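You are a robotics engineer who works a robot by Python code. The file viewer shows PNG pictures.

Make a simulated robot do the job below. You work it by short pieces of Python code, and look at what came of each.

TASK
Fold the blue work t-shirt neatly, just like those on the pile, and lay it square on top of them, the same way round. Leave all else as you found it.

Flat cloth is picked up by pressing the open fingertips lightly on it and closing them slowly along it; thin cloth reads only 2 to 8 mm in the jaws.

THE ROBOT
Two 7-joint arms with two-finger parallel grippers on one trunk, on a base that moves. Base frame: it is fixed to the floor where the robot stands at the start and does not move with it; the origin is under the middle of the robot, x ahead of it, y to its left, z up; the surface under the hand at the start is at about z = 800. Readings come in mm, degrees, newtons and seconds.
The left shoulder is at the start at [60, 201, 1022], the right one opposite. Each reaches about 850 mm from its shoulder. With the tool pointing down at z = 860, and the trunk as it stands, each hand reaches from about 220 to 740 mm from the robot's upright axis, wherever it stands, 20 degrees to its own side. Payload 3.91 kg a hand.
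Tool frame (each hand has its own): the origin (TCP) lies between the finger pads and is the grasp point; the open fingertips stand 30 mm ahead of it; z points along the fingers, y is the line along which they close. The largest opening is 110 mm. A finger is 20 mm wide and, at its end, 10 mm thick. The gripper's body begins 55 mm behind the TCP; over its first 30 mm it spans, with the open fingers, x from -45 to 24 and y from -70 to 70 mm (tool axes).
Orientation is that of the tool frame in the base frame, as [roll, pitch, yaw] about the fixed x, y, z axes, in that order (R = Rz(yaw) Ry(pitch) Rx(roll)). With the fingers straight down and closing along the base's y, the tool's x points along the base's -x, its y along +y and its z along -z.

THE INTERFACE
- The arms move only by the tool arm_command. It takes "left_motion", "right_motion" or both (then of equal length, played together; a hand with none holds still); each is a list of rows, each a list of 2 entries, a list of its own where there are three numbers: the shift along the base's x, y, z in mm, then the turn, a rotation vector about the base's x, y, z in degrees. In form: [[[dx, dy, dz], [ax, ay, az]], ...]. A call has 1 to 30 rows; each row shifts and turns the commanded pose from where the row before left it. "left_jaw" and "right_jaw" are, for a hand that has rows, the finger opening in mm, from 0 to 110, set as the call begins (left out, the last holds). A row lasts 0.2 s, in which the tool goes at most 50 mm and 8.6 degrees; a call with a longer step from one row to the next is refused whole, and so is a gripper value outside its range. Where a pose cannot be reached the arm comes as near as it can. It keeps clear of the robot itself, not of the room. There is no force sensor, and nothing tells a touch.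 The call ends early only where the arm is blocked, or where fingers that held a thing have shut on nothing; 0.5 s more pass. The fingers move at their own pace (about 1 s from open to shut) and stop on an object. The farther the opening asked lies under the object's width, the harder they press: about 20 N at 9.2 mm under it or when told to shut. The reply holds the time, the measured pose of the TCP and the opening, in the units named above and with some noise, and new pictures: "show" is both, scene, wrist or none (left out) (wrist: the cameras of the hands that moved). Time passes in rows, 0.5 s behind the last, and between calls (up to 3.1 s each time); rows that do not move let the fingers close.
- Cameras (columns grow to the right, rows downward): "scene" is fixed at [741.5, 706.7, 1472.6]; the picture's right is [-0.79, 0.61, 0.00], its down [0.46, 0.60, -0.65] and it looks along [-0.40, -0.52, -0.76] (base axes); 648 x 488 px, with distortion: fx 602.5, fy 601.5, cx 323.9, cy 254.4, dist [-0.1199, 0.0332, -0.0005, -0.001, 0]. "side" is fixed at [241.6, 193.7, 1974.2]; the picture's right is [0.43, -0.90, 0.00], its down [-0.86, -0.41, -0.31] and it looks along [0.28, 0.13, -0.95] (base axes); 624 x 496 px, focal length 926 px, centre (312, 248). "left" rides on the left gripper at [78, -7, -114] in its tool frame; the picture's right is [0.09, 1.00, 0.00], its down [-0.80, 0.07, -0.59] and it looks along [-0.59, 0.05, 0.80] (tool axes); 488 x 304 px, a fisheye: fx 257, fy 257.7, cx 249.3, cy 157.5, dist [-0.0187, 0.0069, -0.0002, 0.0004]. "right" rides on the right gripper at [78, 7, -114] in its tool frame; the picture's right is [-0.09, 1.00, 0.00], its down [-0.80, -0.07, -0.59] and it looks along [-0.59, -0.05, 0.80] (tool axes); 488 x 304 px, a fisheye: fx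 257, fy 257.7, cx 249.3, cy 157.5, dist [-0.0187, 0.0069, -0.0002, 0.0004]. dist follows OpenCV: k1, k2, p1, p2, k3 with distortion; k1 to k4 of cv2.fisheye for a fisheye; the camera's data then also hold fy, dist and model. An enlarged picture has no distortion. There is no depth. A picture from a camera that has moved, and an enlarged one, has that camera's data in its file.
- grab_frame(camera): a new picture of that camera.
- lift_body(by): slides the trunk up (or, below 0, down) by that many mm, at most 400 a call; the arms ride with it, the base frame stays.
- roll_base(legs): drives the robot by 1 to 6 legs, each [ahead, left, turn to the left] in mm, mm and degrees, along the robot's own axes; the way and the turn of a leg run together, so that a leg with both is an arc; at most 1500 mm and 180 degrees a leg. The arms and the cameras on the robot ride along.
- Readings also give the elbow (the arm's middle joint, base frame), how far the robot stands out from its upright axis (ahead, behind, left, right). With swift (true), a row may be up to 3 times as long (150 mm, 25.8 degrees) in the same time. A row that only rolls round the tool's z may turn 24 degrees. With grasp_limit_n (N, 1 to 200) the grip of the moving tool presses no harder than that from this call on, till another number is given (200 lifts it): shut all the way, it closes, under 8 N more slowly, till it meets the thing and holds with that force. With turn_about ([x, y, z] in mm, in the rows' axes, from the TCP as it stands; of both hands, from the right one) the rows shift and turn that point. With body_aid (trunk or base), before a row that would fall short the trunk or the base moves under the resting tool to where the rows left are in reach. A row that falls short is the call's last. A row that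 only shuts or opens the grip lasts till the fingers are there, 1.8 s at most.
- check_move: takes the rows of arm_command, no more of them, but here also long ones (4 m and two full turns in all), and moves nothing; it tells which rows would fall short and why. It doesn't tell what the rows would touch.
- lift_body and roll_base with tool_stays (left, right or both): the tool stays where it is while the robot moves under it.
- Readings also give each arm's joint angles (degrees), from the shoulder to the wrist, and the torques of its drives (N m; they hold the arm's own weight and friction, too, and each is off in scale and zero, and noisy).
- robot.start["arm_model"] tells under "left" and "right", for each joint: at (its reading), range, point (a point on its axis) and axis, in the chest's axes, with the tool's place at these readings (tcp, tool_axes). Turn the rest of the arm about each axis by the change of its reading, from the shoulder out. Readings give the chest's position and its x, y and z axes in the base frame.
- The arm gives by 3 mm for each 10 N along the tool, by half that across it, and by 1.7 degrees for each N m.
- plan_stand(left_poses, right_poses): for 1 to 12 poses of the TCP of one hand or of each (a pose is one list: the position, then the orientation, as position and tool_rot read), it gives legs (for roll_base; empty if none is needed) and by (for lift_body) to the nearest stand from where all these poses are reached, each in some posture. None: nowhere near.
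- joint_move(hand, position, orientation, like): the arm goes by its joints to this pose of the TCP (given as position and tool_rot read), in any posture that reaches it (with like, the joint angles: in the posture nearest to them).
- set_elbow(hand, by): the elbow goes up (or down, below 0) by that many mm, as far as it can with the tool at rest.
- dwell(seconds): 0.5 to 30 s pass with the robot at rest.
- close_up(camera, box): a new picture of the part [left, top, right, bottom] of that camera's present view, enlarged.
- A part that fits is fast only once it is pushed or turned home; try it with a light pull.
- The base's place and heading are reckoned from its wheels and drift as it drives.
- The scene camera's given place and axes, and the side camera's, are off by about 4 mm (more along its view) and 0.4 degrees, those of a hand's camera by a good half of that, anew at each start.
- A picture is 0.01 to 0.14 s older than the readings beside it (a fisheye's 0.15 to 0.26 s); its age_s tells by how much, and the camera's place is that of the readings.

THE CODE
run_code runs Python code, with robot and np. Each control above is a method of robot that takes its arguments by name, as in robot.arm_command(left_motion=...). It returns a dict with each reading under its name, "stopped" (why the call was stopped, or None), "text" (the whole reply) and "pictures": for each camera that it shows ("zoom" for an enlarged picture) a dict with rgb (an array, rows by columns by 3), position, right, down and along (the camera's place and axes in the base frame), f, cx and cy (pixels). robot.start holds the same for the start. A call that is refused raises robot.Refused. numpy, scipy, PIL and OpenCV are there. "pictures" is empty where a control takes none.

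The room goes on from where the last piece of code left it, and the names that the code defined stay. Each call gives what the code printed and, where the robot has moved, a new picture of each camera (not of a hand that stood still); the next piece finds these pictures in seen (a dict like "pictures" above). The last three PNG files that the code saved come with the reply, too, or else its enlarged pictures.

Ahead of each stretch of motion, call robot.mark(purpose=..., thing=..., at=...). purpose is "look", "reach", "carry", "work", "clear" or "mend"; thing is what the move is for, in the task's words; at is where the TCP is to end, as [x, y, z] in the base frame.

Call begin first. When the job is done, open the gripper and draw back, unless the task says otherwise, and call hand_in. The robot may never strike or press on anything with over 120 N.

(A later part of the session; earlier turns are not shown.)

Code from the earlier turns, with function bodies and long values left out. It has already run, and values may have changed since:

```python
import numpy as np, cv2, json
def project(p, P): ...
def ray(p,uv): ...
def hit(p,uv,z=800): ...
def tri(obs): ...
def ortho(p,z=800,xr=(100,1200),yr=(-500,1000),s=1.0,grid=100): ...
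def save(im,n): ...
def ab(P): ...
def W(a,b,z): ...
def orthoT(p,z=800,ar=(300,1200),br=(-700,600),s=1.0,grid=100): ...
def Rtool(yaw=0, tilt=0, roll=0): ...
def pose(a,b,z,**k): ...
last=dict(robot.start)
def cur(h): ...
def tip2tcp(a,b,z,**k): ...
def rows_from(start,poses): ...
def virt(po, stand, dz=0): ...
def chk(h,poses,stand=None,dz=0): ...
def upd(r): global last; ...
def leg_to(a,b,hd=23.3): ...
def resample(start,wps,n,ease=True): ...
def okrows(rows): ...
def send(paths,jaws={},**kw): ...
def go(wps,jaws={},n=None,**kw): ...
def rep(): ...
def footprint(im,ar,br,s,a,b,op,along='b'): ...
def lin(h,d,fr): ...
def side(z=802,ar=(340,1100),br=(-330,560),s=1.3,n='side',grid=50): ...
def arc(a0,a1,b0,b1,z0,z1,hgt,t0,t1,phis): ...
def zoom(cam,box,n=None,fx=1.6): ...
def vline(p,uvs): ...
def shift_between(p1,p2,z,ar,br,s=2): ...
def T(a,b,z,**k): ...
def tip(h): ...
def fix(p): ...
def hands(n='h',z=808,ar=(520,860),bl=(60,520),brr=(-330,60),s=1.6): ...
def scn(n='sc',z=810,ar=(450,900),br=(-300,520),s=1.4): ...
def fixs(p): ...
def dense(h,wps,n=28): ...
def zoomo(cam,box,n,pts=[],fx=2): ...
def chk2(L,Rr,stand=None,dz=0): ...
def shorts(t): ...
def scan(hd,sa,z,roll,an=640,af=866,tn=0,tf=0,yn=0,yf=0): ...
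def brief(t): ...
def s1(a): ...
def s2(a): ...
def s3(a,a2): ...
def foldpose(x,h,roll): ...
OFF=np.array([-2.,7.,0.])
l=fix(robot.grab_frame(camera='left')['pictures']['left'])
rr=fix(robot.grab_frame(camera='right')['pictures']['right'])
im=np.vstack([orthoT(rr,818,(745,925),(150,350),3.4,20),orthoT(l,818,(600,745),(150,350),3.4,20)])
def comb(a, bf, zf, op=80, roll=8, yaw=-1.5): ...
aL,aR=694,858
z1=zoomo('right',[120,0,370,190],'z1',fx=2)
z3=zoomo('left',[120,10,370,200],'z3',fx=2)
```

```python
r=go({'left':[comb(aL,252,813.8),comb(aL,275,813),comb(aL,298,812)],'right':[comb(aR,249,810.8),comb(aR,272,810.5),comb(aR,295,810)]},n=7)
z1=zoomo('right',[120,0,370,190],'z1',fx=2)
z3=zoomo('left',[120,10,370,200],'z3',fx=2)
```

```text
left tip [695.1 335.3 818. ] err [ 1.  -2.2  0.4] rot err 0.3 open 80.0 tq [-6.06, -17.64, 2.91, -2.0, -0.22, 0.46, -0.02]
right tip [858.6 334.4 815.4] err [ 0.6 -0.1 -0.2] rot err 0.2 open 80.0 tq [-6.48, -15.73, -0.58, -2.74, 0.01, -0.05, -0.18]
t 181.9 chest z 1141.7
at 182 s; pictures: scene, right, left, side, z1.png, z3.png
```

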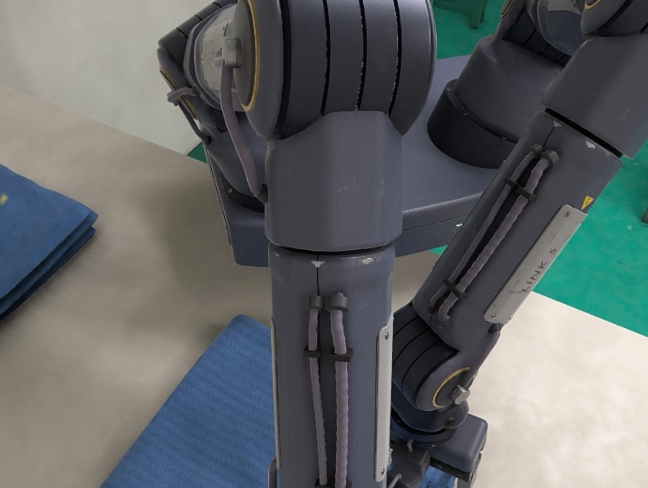

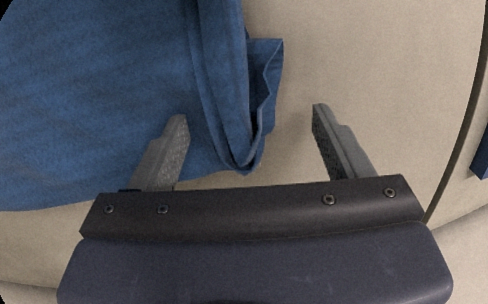

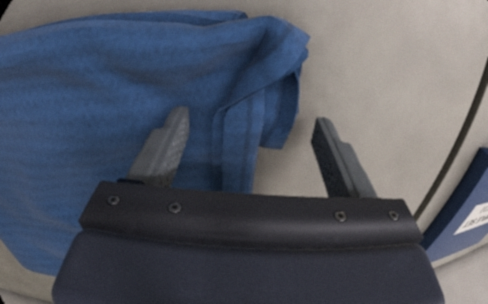

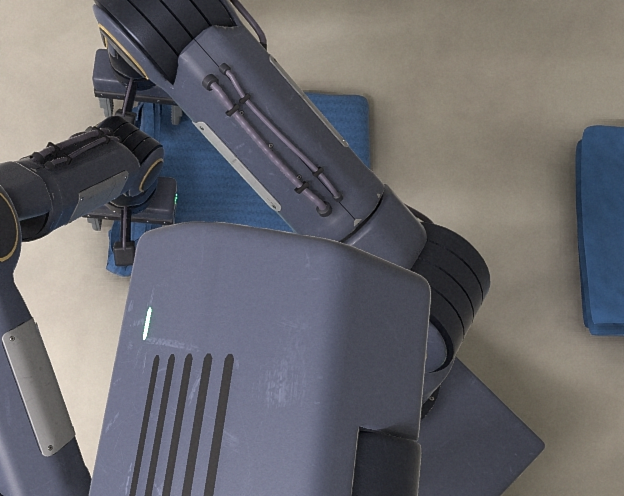

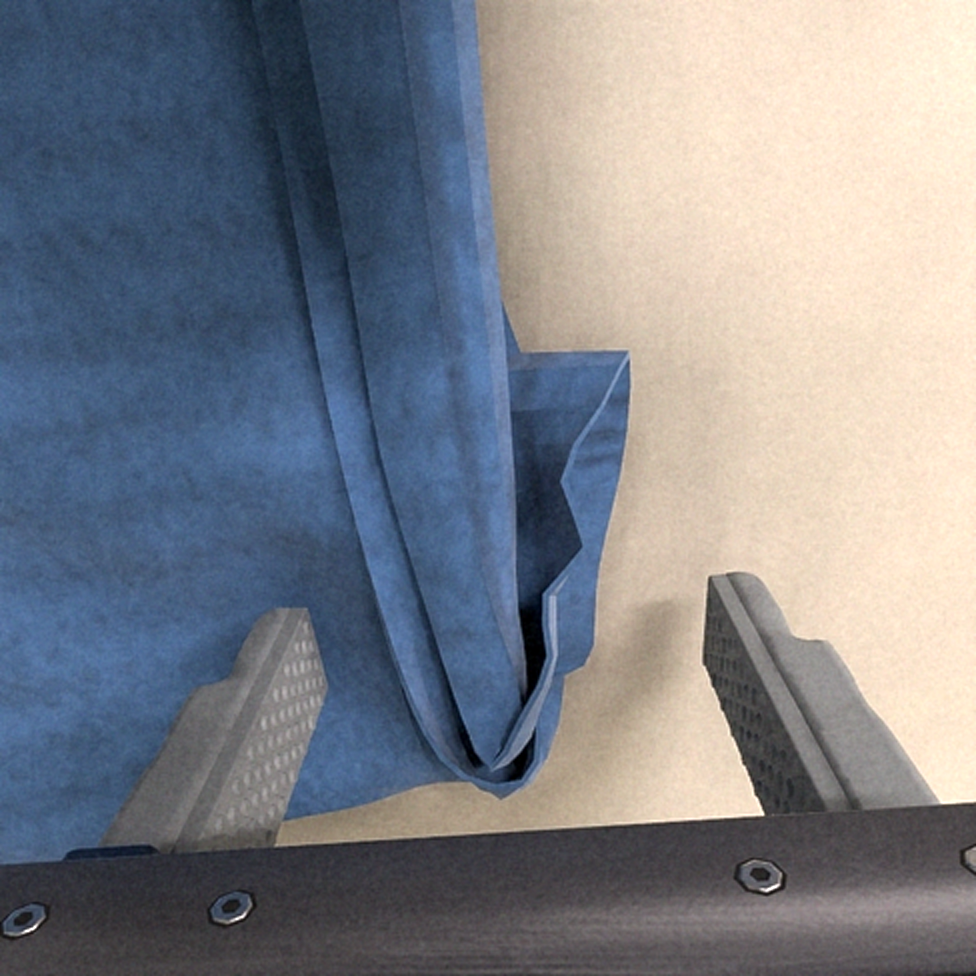

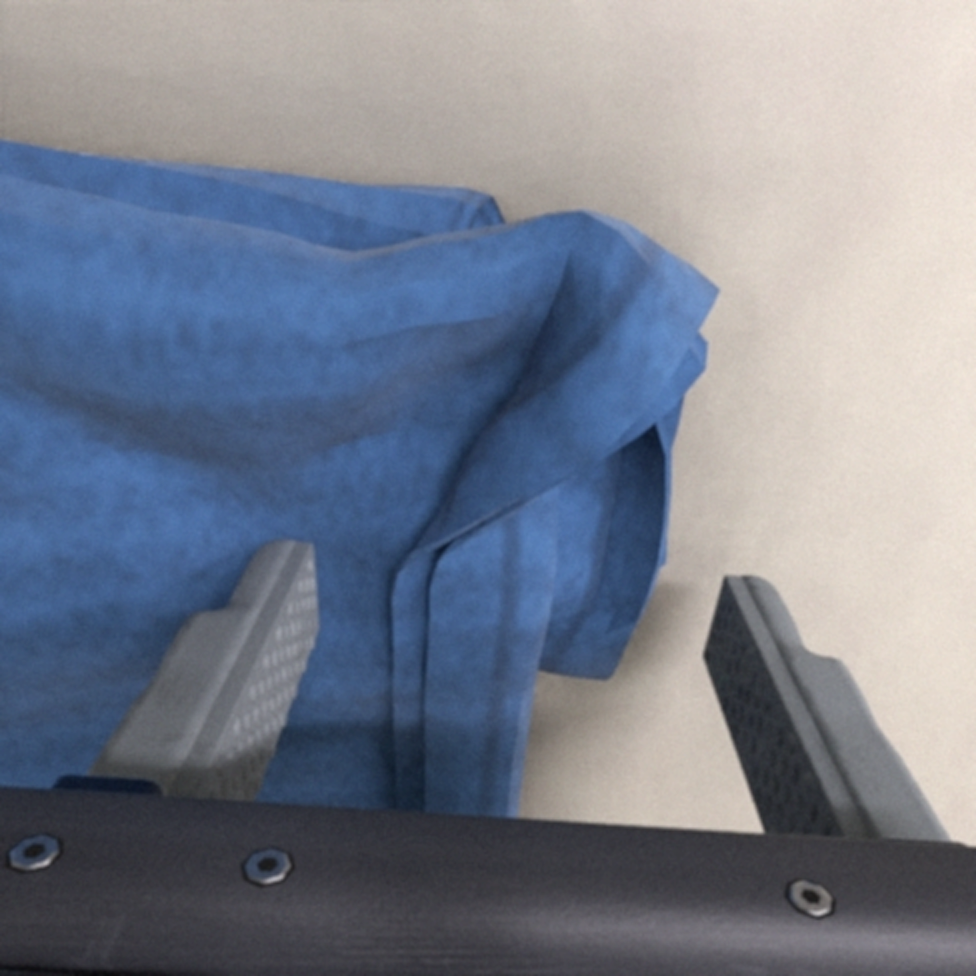

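```python
wl=[comb(aL,293,835,op=80,roll=7),T(aL,305,852,yaw=-1.5,roll=6),T(aL,290,835,yaw=-1.5,roll=6),T(aL,290,810,yaw=-1.5,roll=6)]
wr=[comb(aR,290,833,op=80,roll=7),T(aR-2,303,852,yaw=-1.5,roll=6),T(aR-2,288,833,yaw=-1.5,roll=6),T(aR-2,288,806.5,yaw=-1.5,roll=6)]
r=send({'left':[comb(aL,294,824,roll=7.5),wl[0]],'right':[comb(aR,292,822,roll=7.5),wr[0]]})
r=go({'left':wl[1:],'right':wr[1:]},jaws={'left':8,'right':8},n=9)
z1=zoomo('right',[120,0,370,190],'z1',fx=2)
z3=zoomo('left',[120,10,370,200],'z3',fx=2)
```

```text
left tip [695.  331.5 839.5] err [ 0.9 -1.2 -0.4] rot err 0.2 open 79.8 tq [-7.26, -19.29, 3.7, -2.09, 0.06, 0.35, -0.03]
right tip [858.7 329.3 837.3] err [ 0.6 -0.6 -0.6] rot err 0.3 open 80.0 tq [-6.43, -16.16, -0.57, -2.3, -0.09, -0.12, -0.17]
t 183.1 chest z 1141.6
left tip [695.4 287.8 811.9] err [ 1.2 -2.1  1.9] rot err 0.3 open 7.5 tq [-4.64, -15.76, 2.97, -1.55, 0.11, 0.22, -0.09]
right tip [856.7 287.  808.7] err [ 0.5 -1.   2.2] rot err 0.3 open 7.8 tq [-5.71, -12.23, 0.65, -1.44, -0.01, 0.0, -0.17]
t 185.4 chest z 1141.5
at 185 s; pictures: scene, right, left, side, z1.png, z3.png
```

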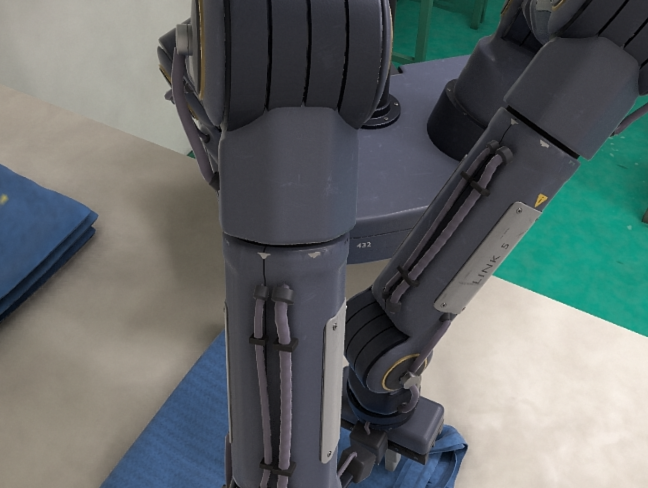

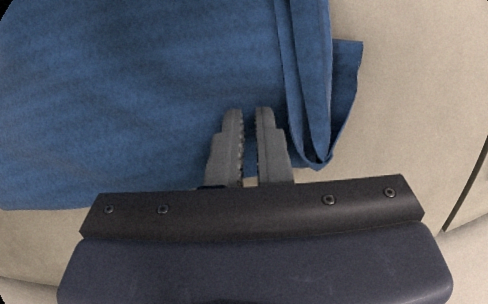

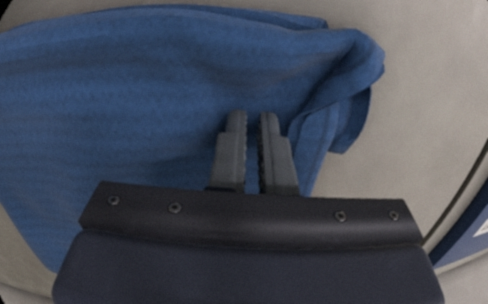

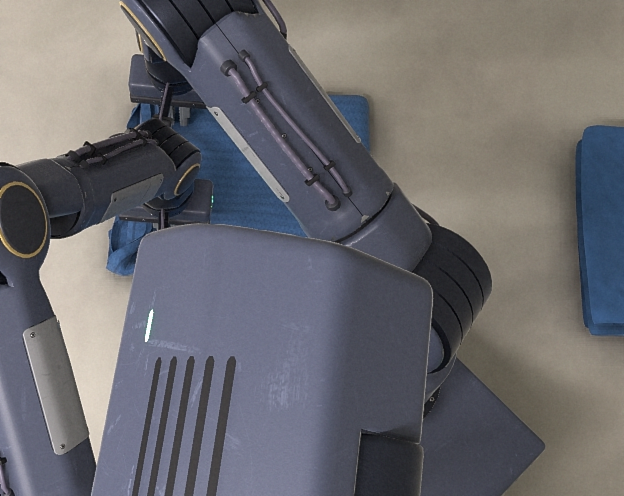

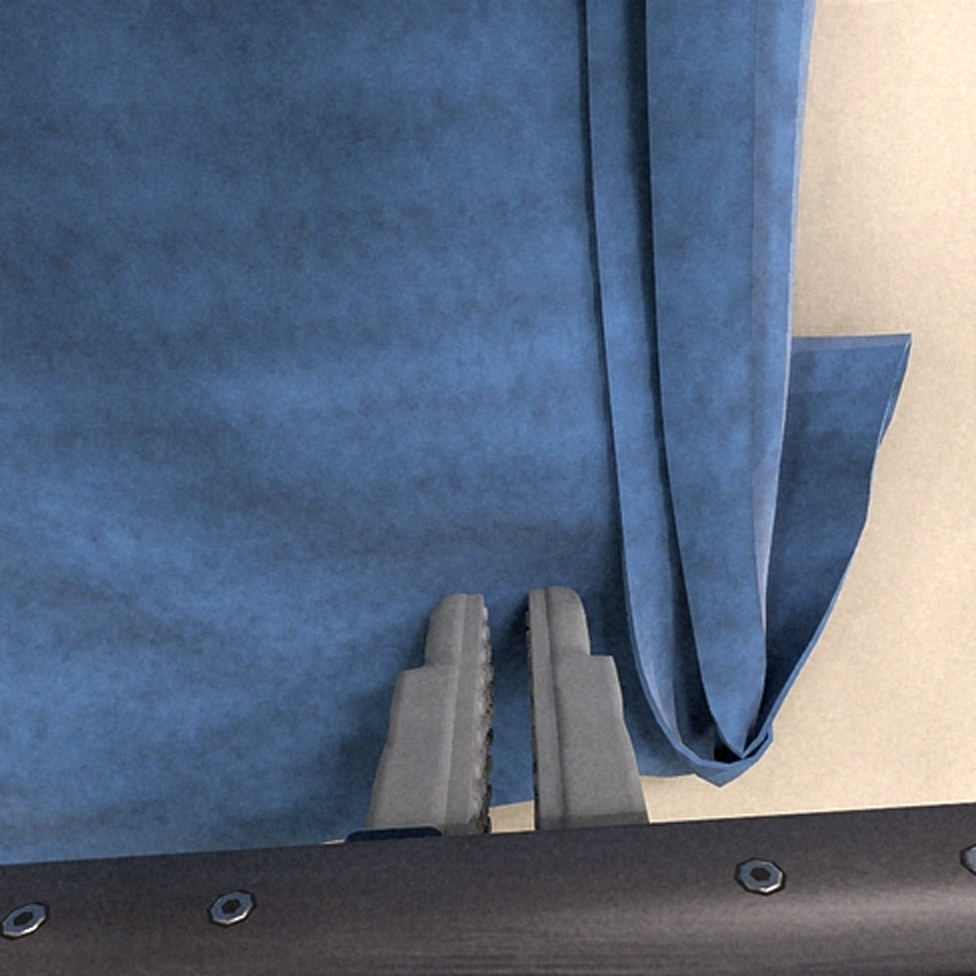

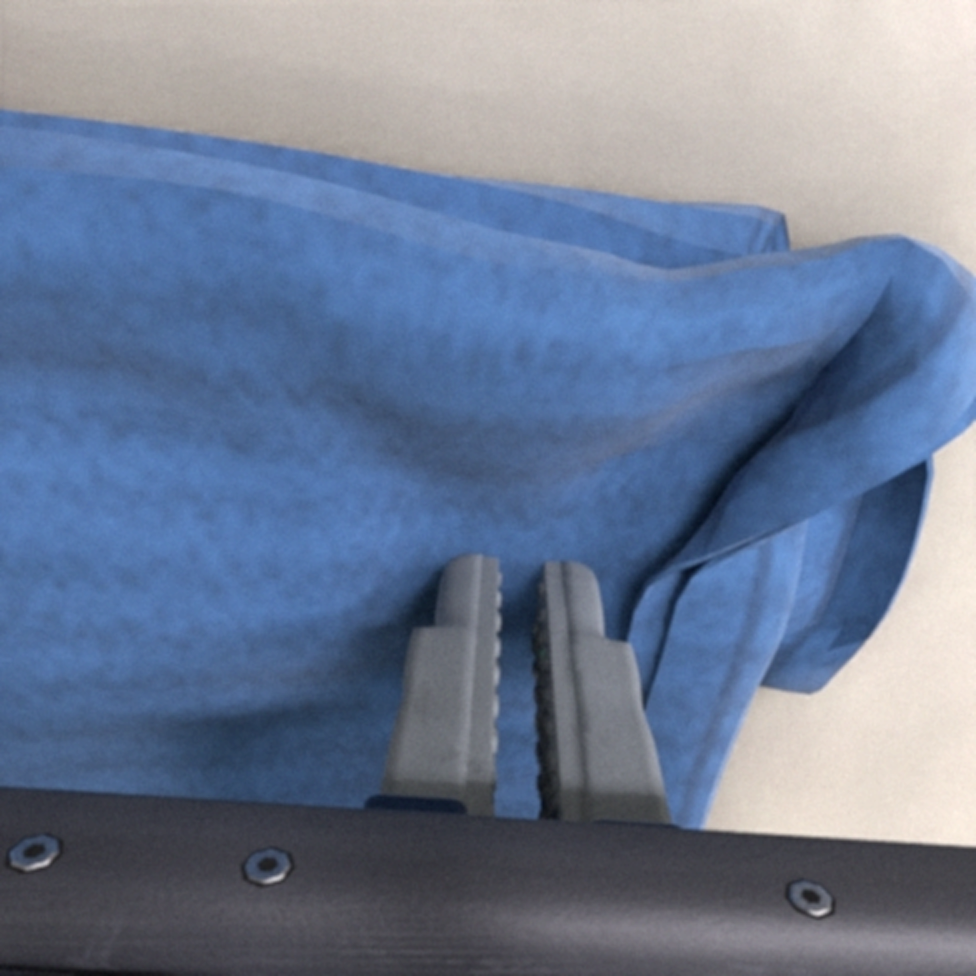

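```python
r=send({'left':[comb(aL,287,809.2,op=28,roll=5),comb(aL,287,809.2,op=48,roll=3.5)],'right':[comb(aR-2,285,805.8,op=28,roll=5),comb(aR-2,285,805.8,op=48,roll=3.5)]},jaws={'left':48,'right':48})
z1=zoomo('right',[120,0,390,190],'z1',fx=2)
z3=zoomo('left',[120,10,390,200],'z3',fx=2)
```

```text
left tip [695.3 309.8 812.3] err [ 1.3 -1.   1.7] rot err 0.3 open 47.0 tq [-6.44, -15.49, 3.83, -1.25, 0.37, 0.07, -0.11]
right tip [856.3 310.3 809.5] err [0.1 1.3 2.2] rot err 0.4 open 47.0 tq [-4.6, -12.77, -1.11, -1.04, -0.21, 0.06, -0.2]
t 186.4 chest z 1141.2
at 187 s; pictures: scene, right, left, side, z1.png, z3.png
```

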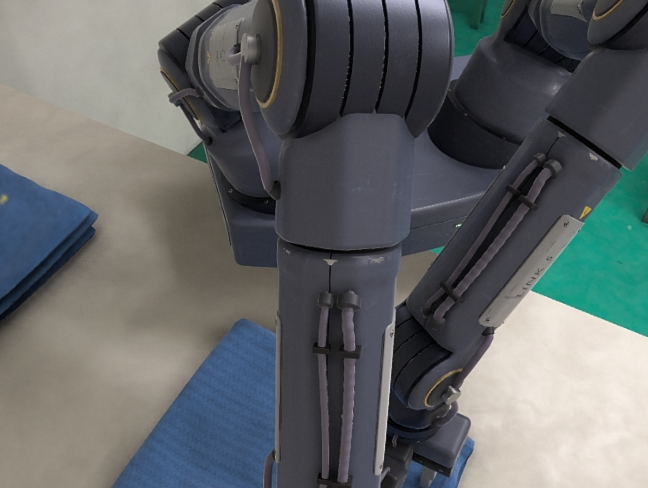

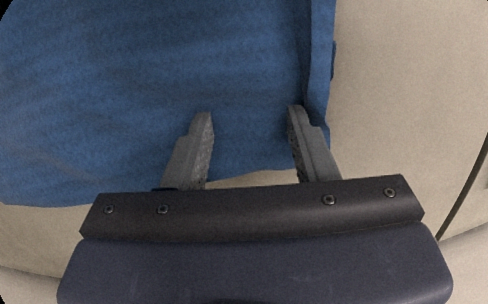

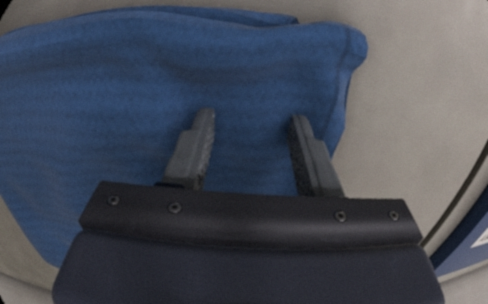

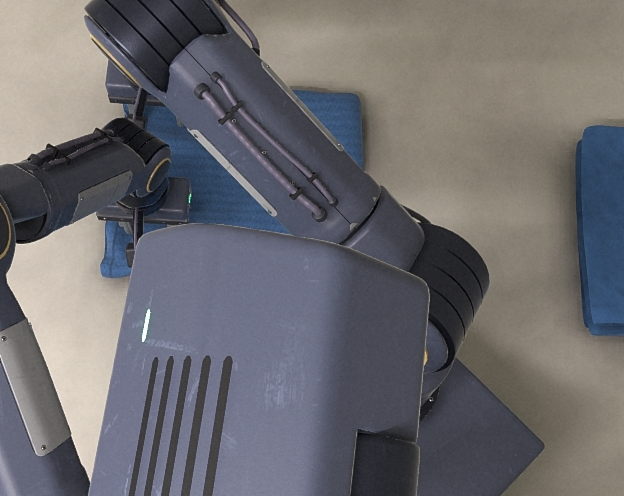

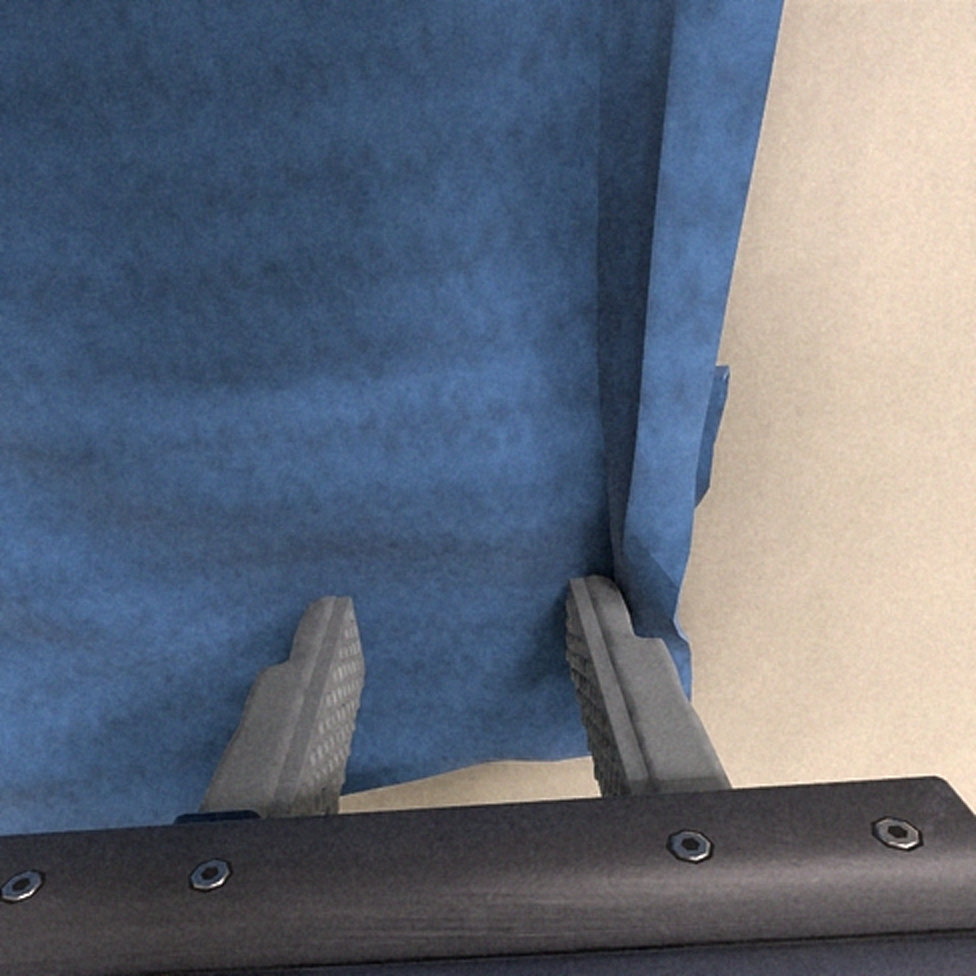

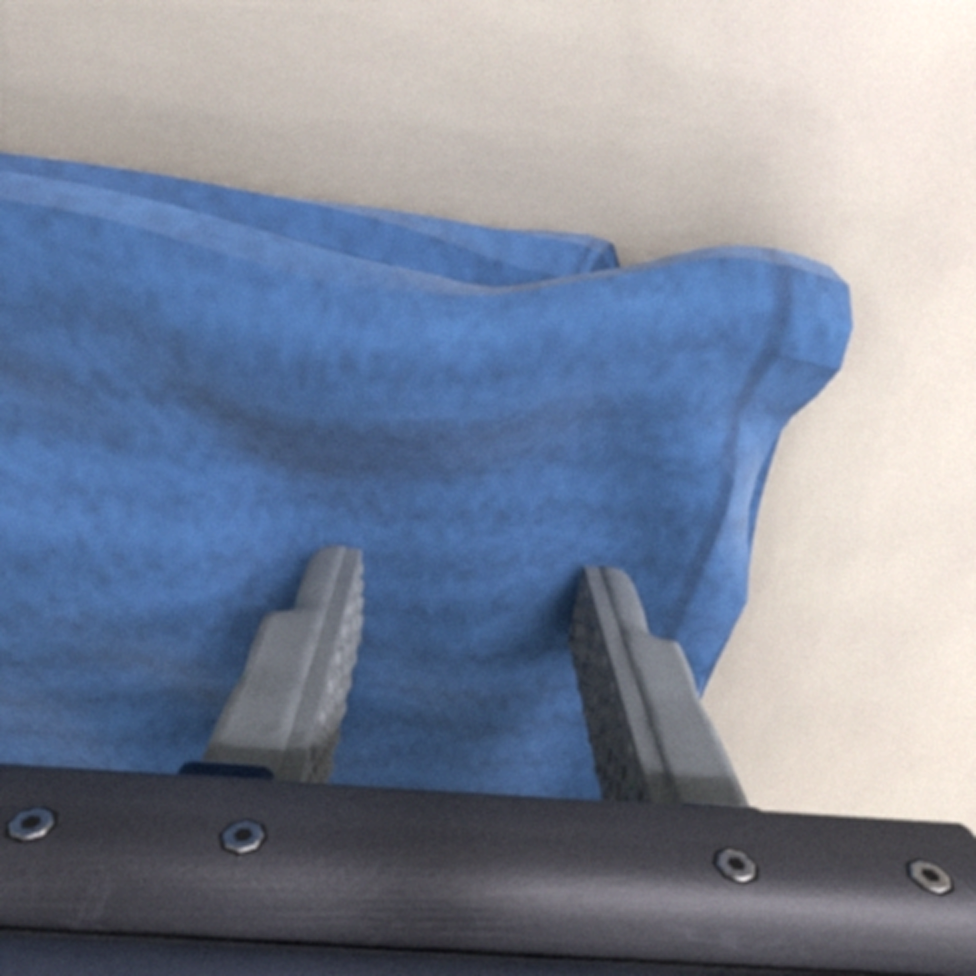

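```python
r=send({'left':[comb(aL,287,809.2,op=70,roll=1.8),comb(aL,287,809.2,op=92,roll=0.5),comb(aL,287,809.2,op=92,roll=0.2)],'right':[comb(aR-2,285,805.8,op=70,roll=2.2),comb(aR-2,285,805.8,op=92,roll=1.2),comb(aR-2,285,805.8,op=92,roll=0.8)]},jaws={'left':92,'right':92})
z1=zoomo('right',[120,0,390,190],'z1',fx=2)
z3=zoomo('left',[120,10,390,200],'z3',fx=2)
```

```text
left tip [695.2 331.2 810.9] err [ 1.2 -1.6  1.5] rot err 0.3 open 90.8 tq [-6.66, -15.39, 3.7, -1.38, 0.15, 0.06, -0.1]
right tip [855.9 332.  808.2] err [-0.2  1.2  1.8] rot err 0.5 open 91.3 tq [-5.0, -14.46, -1.21, -1.66, -0.23, -0.11, -0.21]
t 188.2 chest z 1141.9
at 188 s; pictures: scene, right, left, side, z1.png, z3.png
```

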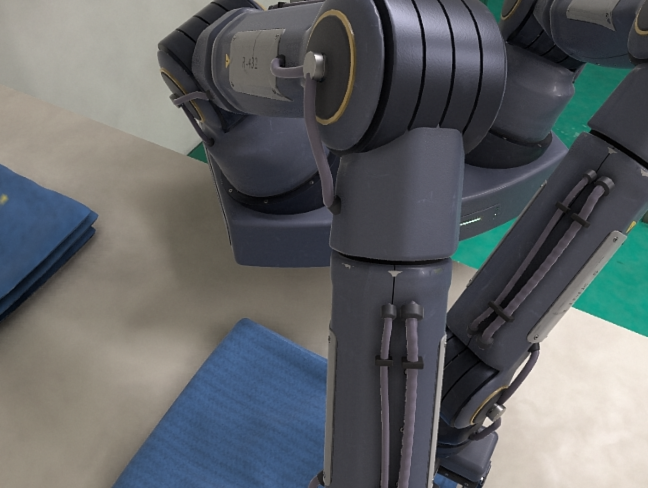

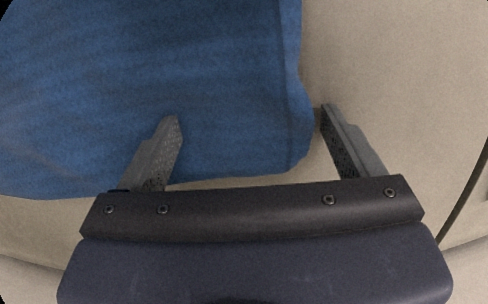

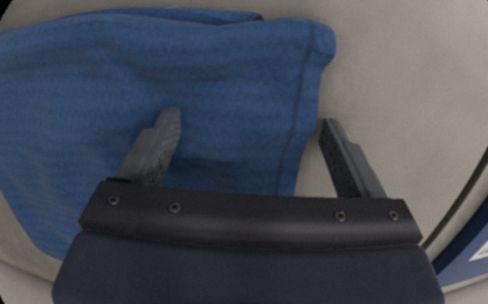

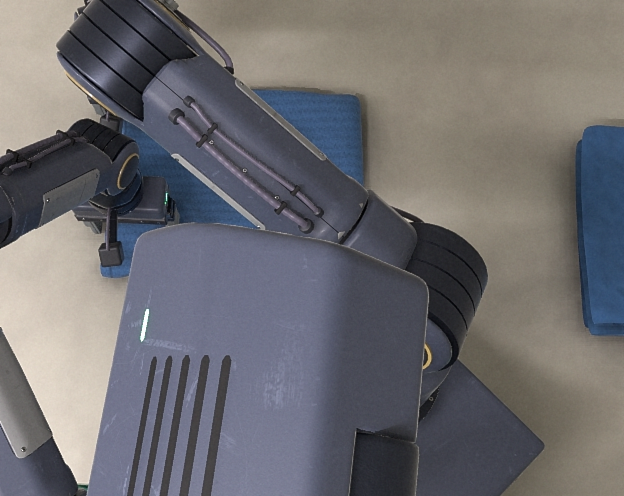

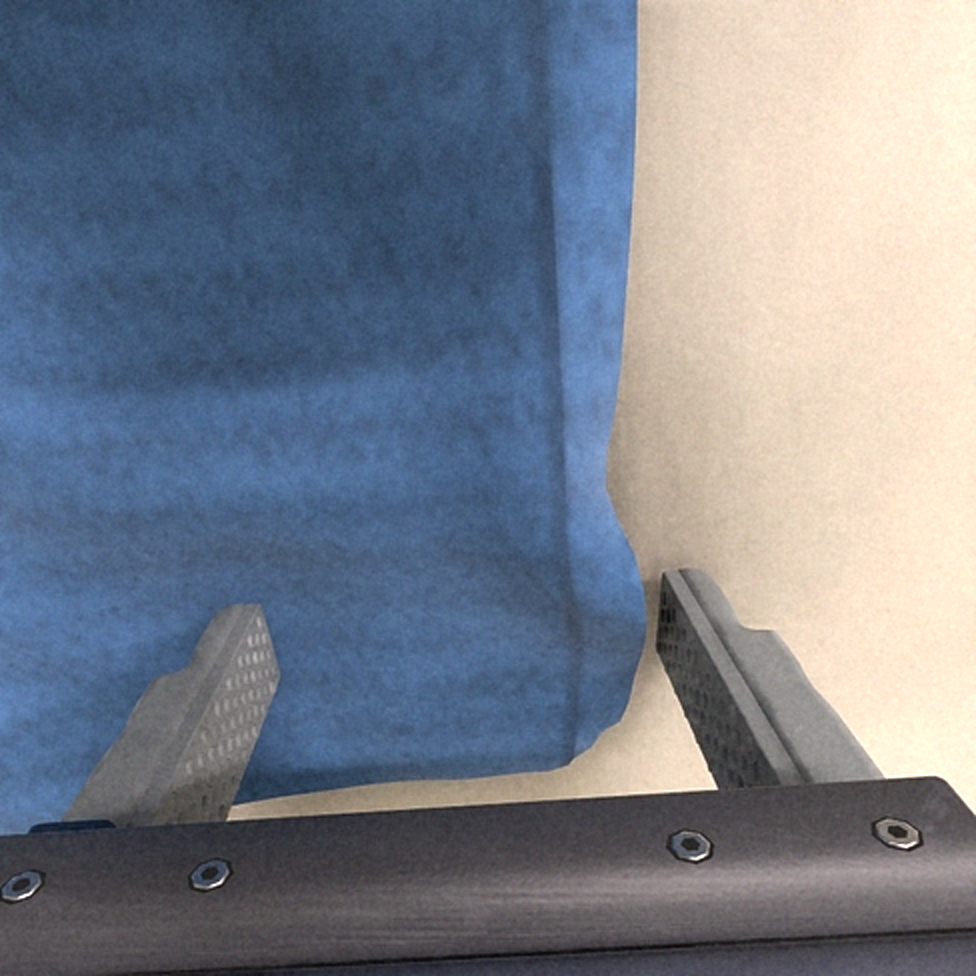

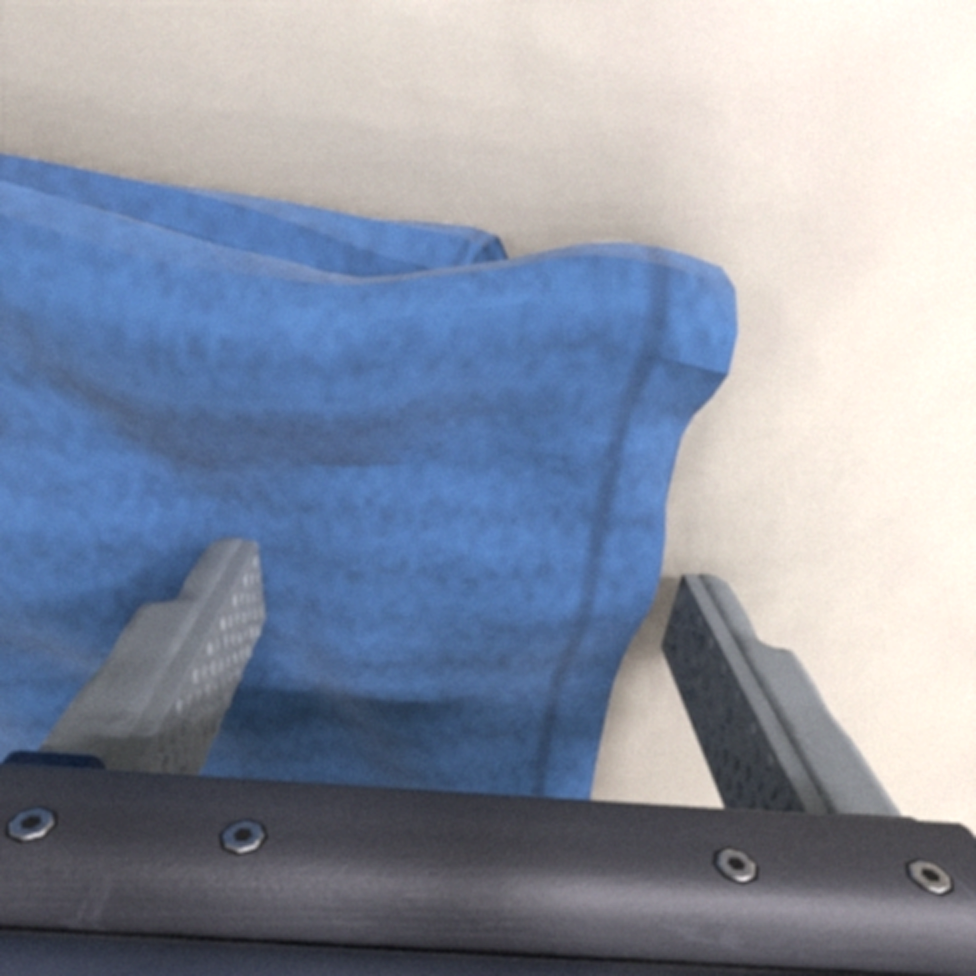

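```python
import time
def mir(seq,sa,sb,H):
    # seq: list of (a_near,a_far,b,z,roll) for the planned stand (sa,sb,-H); checked as its mirror image
    L=[T(an,100-(b-sb),z,roll=-ro) for an,af,b,z,ro in seq]; Rr=[T(af,100-(b-sb),z,roll=-ro) for an,af,b,z,ro in seq]
    return brief(chk2(L,Rr,stand=(sa,100-OFF[1],H)))
clamp=[(640,875,20,880,25),(640,875,20,830,38),(640,875,45,812,40),(640,875,50,900,35),(630,865,40,1050,20),(620,855,0,1160,10),(605,840,-30,1235,0)]
t0=time.time()
for st in [(335,100,45),(335,150,45),(335,190,45),(300,150,45),(335,150,55),(300,150,35)]:
    print(st,mir(clamp,*st))
print(time.time()-t0)
```

```text
(335, 100, 45) every row is in reach
(335, 150, 45) every row is in reach
(335, 190, 45) every row is in reach
(300, 150, 45) every row is in reach
(335, 150, 55) every row is in reach
(300, 150, 35) every row is in reach
0.6204135417938232
at 188 s; pictures: scene, side
```

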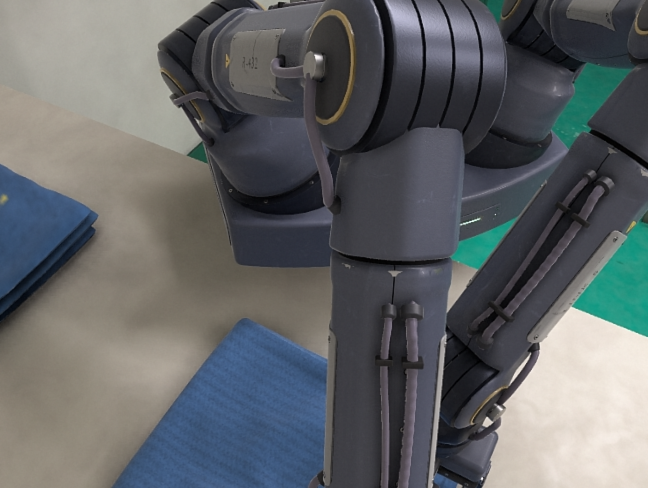

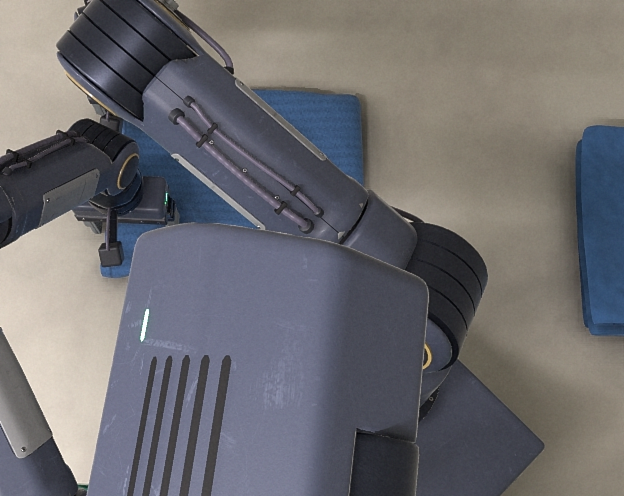

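```python
an,af=598,833
SA=[(an,af,-500,1240,0),(an,af,-570,1235,0),(an,af,-625,1215,0),(an,af,-600,1185,-8),(an,af,-550,1145,-15),(an,af,-480,1085,-20),(an,af,-400,1010,-25)]
SB=[(an,af,-400,1010,-25),(an,af,-330,940,-35),(an,af,-285,895,-48),(an,af,-266,874,-58),(an,af,-225,895,-58)]
import re
def short(t):
    if t.startswith('every'): return 'OK'
    return ' | '.join(re.findall(r'(\w+ hand would fall short: row [\d, ]+)',t)).replace(' hand would fall short: row','')+' '+','.join(re.findall(r'short by ([\d.]+)',t))
for H in (45,55,65):
  for sa in (290,335,370):
    for sb in (-260,-200,-140,-80,-20,40,100):
        print(H,sa,sb,' A:',short(mir(SA,sa,sb,H)).ljust(40),' B:',short(mir(SB,sa,sb,H)))
```

```text
45 290 -260  A: right 3  25.0                             B: left 2, 3, 4, 5  22.0
45 290 -200  A: right 2, 3  41.0                          B: left 3, 4, 5  37.0
45 290 -140  A: right 1, 2, 3, 4, 5  30.0                 B: left 3, 4, 5  10.0
45 290 -80  A: right 1, 2, 3, 4, 5  87.0                 B: left 4, 5  15.0
45 290 -20  A: left 3  | right 1, 2, 3, 4, 5, 6  27.0,144.0  B: OK
45 290 40  A: left 2, 3  | right 1, 2, 3, 4, 5, 6  44.0,199.0  B: OK
45 290 100  A: left 1, 2, 3, 4  | right 1, 2, 3, 4, 5, 6, 7  28.0,256.0  B: OK
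45 335 -260  A: OK                                        B: left 2  | right 2  42.0,25.0
45 335 -200  A: right 3  59.0                             B: left 3  | right 3  63.0,25.0
45 335 -140  A: right 2, 3, 4  69.0                       B: left 3, 4, 5  19.0
45 335 -80  A: right 1, 2, 3, 4, 5  59.0                 B: left 3, 4, 5  6.0
45 335 -20  A: right 1, 2, 3, 4, 5  118.0                B: left 5  45.0
45 335 40  A: left 3  | right 1, 2, 3, 4, 5, 6  55.0,178.0  B: OK
45 335 100  A: left 2, 3, 4  | right 1, 2, 3, 4, 5, 6, 7  63.0,237.0  B: OK
45 370 -260  A: OK                                        B: left 2  | right 2  64.0,41.0
45 370 -200  A: right 3  18.0                             B: left 2, 3  | right 2, 3  19.0,7.0
45 370 -140  A: right 2, 3, 4  46.0                       B: left 3, 4, 5  48.0
45 370 -80  A: right 1, 2, 3, 4, 5  37.0                 B: left 3, 4, 5  10.0
45 370 -20  A: right 1, 2, 3, 4, 5  100.0                B: left 4, 5  31.0
45 370 40  A: left 3  | right 1, 2, 3, 4, 5, 6  15.0,163.0  B: left 5  16.0
45 370 100  A: left 2, 3  | right 1, 2, 3, 4, 5, 6  34.0,223.0  B: OK
55 290 -260  A: OK                                        B: left 2  | right 2  61.0,25.0
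55 290 -200  A: right 3  47.0                             B: left 2, 3  | right 3  4.0,25.0
55 290 -140  A: right 2, 3, 4  57.0                       B: left 3, 4, 5  34.0
55 290 -80  A: left 3, 6, 7  | right 1, 2, 3, 4, 5  17.0,43.0  B: left 4, 5  34.0
55 290 -20  A: left 2, 3  | right 1, 2, 3, 4, 5  40.0,102.0  B: left 5  47.0
55 290 40  A: left 1, 2, 3, 4  | right 1, 2, 3, 4, 5, 6  23.0,159.0  B: OK
55 290 100  A: left 1, 2, 3, 4, 5  | right 1, 2, 3, 4, 5, 6  72.0,213.0  B: OK
55 335 -260  A: OK                                        B: left 2  | right 2  85.0,59.0
55 335 -200  A: OK                                        B: left 2, 3  | right 3  25.0,60.0
55 335 -140  A: right 2, 3  22.0                          B: left 3  | right 3  54.0,45.0
55 335 -80  A: right 1, 2, 3, 4  14.0                    B: left 3, 4, 5  10.0
55 335 -20  A: left 3  | right 1, 2, 3, 4, 5  36.0,76.0  B: left 4, 5  13.0
55 335 40  A: left 2, 3  | right 1, 2, 3, 4, 5, 6  50.0,136.0  B: OK
55 335 100  A: left 1, 2, 3, 4, 5  | right 1, 2, 3, 4, 5, 6  35.0,195.0  B: OK
55 370 -260  A: OK                                        B: left 2  | right 2  88.0,59.0
55 370 -200  A: OK                                        B: OK
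55 370 -140  A: right 3  59.0                             B: left 3, 4, 5  69.0
55 370 -80  A: right 2, 3, 4  65.0                       B: left 3, 4, 5  19.0
55 370 -20  A: right 1, 2, 3, 4, 5  58.0                 B: left 4, 5  32.0
55 370 40  A: left 2, 3  | right 1, 2, 3, 4, 5  16.0,120.0  B: left 5  43.0
55 370 100  A: left 1, 2, 3, 4  | right 1, 2, 3, 4, 5, 6  8.0,180.0  B: OK
65 290 -260  A: left 7  12.0                              B: left 2, 3, 4  | right 2  98.0,59.0
65 290 -200  A: OK                                        B: left 2, 3  | right 3  46.0,60.0
65 290 -140  A: left 3  | right 2, 3  17.0,12.0           B: left 3, 4  | right 3  63.0,25.0
65 290 -80  A: left 2, 3  | right 2, 3, 4  41.0,72.0     B: left 3, 4, 5  12.0
65 290 -20  A: left 1, 2, 3, 4  | right 1, 2, 3, 4, 5  23.0,63.0  B: left 4, 5  16.0
65 290 40  A: left 1, 2, 3, 4, 5  | right 1, 2, 3, 4, 5  65.0,120.0  B: left 5  22.0
65 290 100  A: left 1, 2, 3, 4, 5  | right 1, 2, 3, 4, 5, 6  112.0,177.0  B: OK
65 335 -260  A: left 7  20.0                              B: left 1, 2  | right 2  13.0,59.0
65 335 -200  A: OK                                        B: left 2  | right 2  66.0,46.0
65 335 -140  A: right 3  29.0                             B: left 2, 3  | right 2, 3  14.0,10.0
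65 335 -80  A: left 3  | right 2, 3  9.0,43.0            B: left 3, 4, 5  41.0
65 335 -20  A: left 2, 3  | right 1, 2, 3, 4, 5  43.0,34.0  B: left 4, 5  30.0
65 335 40  A: left 1, 2, 3, 4  | right 1, 2, 3, 4, 5  27.0,96.0  B: left 4, 5  5.0
65 335 100  A: left 1, 2, 3, 4, 5  | right 1, 2, 3, 4, 5, 6  77.0,155.0  B: OK
65 370 -260  A: left 7  22.0                              B: left 1, 2  | right 2  22.0,43.0
65 370 -200  A: OK                                        B: left 2  | right 2  59.0,59.0
65 370 -140  A: OK                                        B: left 2, 3, 4, 5  | right 3  30.0,60.0
65 370 -80  A: right 2, 3  22.0                          B: left 3, 4, 5  47.0
65 370 -20  A: left 2, 3  | right 1, 2, 3, 4  3.0,14.0   B: left 3, 4, 5  3.0
65 370 40  A: left 2, 3, 4  | right 1, 2, 3, 4, 5  68.0,79.0  B: left 4, 5  11.0
65 370 100  A: left 1, 2, 3, 4, 5  | right 1, 2, 3, 4, 5, 6  47.0,141.0  B: OK
at 188 s; pictures: scene, side
```

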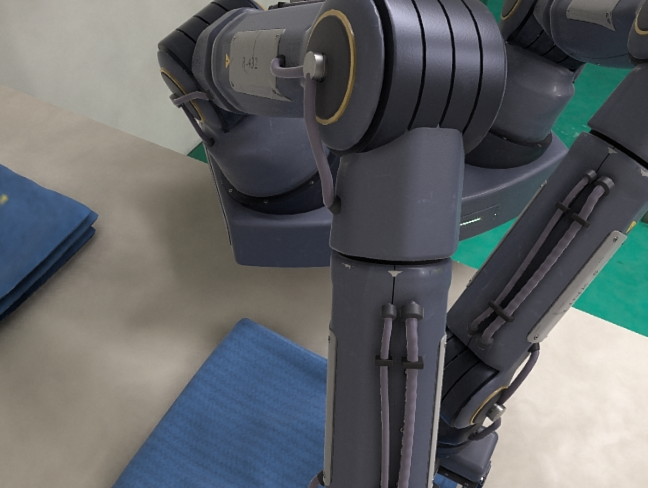

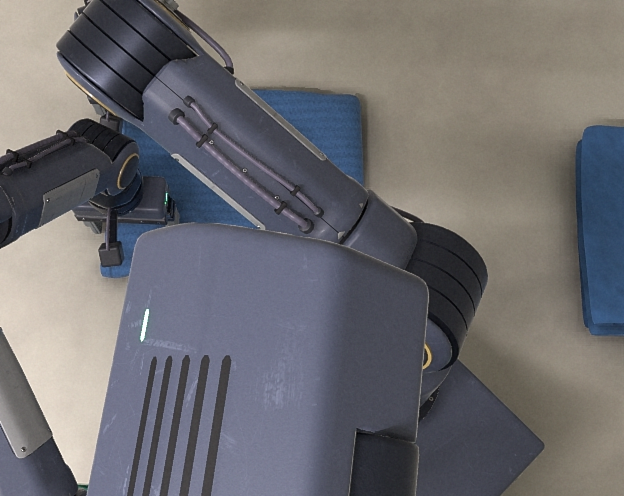

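```python
robot.mark(purpose="reach",thing="fold of the folded blue t-shirt",at=[float(x) for x in T(640,40,815,roll=40)[0]])
wl=[T(692,335,850,yaw=0),T(640,400,965,yaw=22)]
wr=[T(854,332,850,yaw=0),T(815,300,965,yaw=22)]
print(brief(chk2(wl,wr)))
r=go({'left':wl,'right':wr},jaws={'left':56,'right':56},n=8)
l,rr=hands('h',z=812,ar=(560,960),bl=(-20,430),brr=(-20,430),s=1.5)
leg=leg_to(335,105,hd=23.3-45); print(leg)
```

```text
every row is in reach
left tip [640.  398.7 964.7] err [-0.1 -1.3 -0.3] rot err 0.4 open 56.0 tq [-6.48, -15.79, 4.39, -3.15, 0.22, 0.29, -0.11]
right tip [814.8 299.8 965. ] err [-0.2 -0.2  0. ] rot err 0.0 open 56.3 tq [-4.62, -12.06, -1.0, -4.06, -0.07, 0.0, -0.17]
t 190.5 chest z 1141.8
[2.2590333907731375, 17.71415956312756, -90.10000000000001]
at 190 s; pictures: scene, right, left, side, h.png
```

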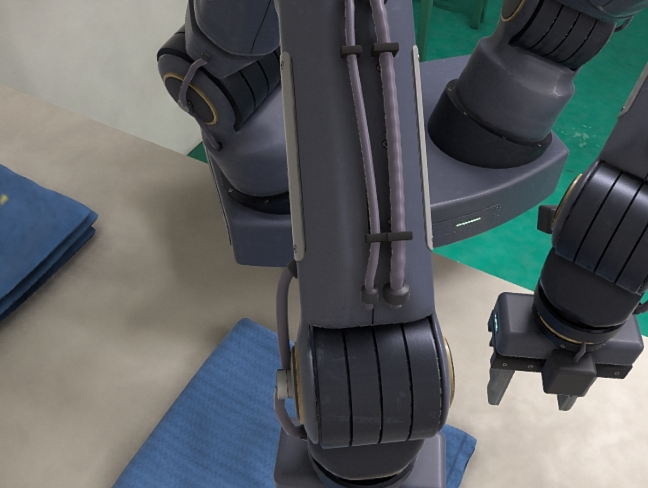

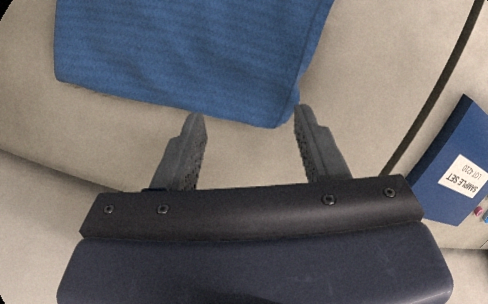

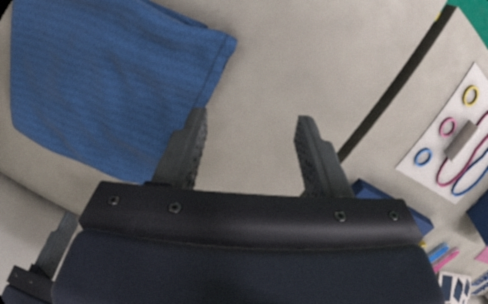

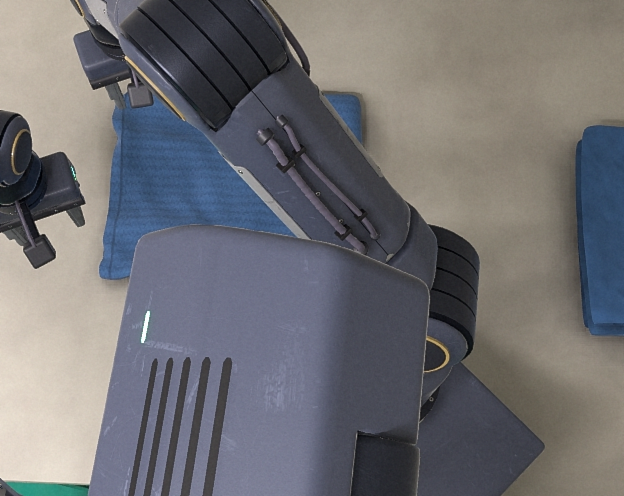

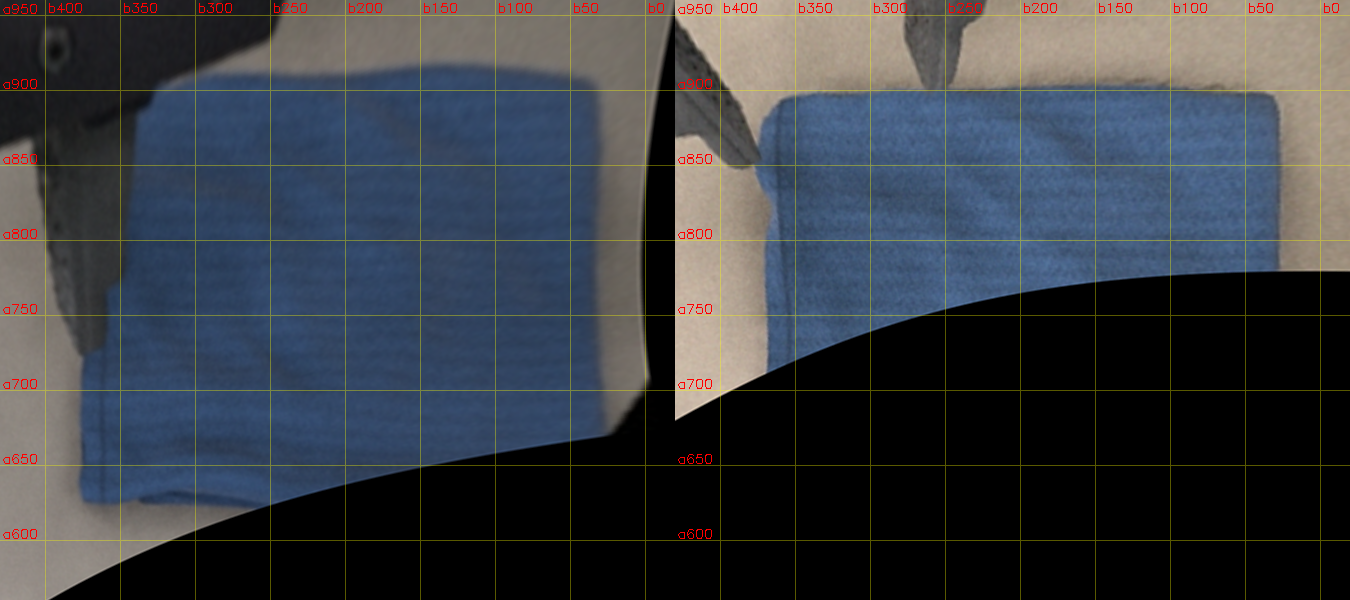

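```python
r=upd(robot.roll_base(legs=[[0,0,-90.0]]))
print(r['stopped'])
print(last['robot x, y, heading'], ab(np.array(list(last['robot x, y, heading'][:2])+[0])))
CMD={h:cur(h) for h in ('left','right')}
rep(); print(last['left_joint angles'],last['right_joint angles'])
p=side(z=815,ar=(500,1000),br=(-300,480),s=1.5)
ps=scn('sc',z=815,ar=(560,960),br=(-50,430),s=2)
```

```text
None
[269.9, 210.5, -21.2] [331.2  86.6   0. ]
left tip [ 636.6 -210.7  964.6] err [0. 0. 0.] rot err 0.0 open 56.0 tq [-6.51, -15.68, 4.15, -2.99, 0.16, 0.14, -0.07]
right tip [ 539.9 -386.   964.6] err [0. 0. 0.] rot err 0.0 open 56.3 tq [-5.01, -11.53, -0.57, -3.99, -0.07, -0.11, -0.15]
t 194.5 chest z 1141.8
[-20.9, 46.5, 12.7, 97.9, -34.0, 52.2, 32.4] [-34.9, 45.6, -46.4, 97.8, 15.2, 47.5, 11.6]
at 195 s; pictures: scene, right, left, side, side.png, sc.png
```

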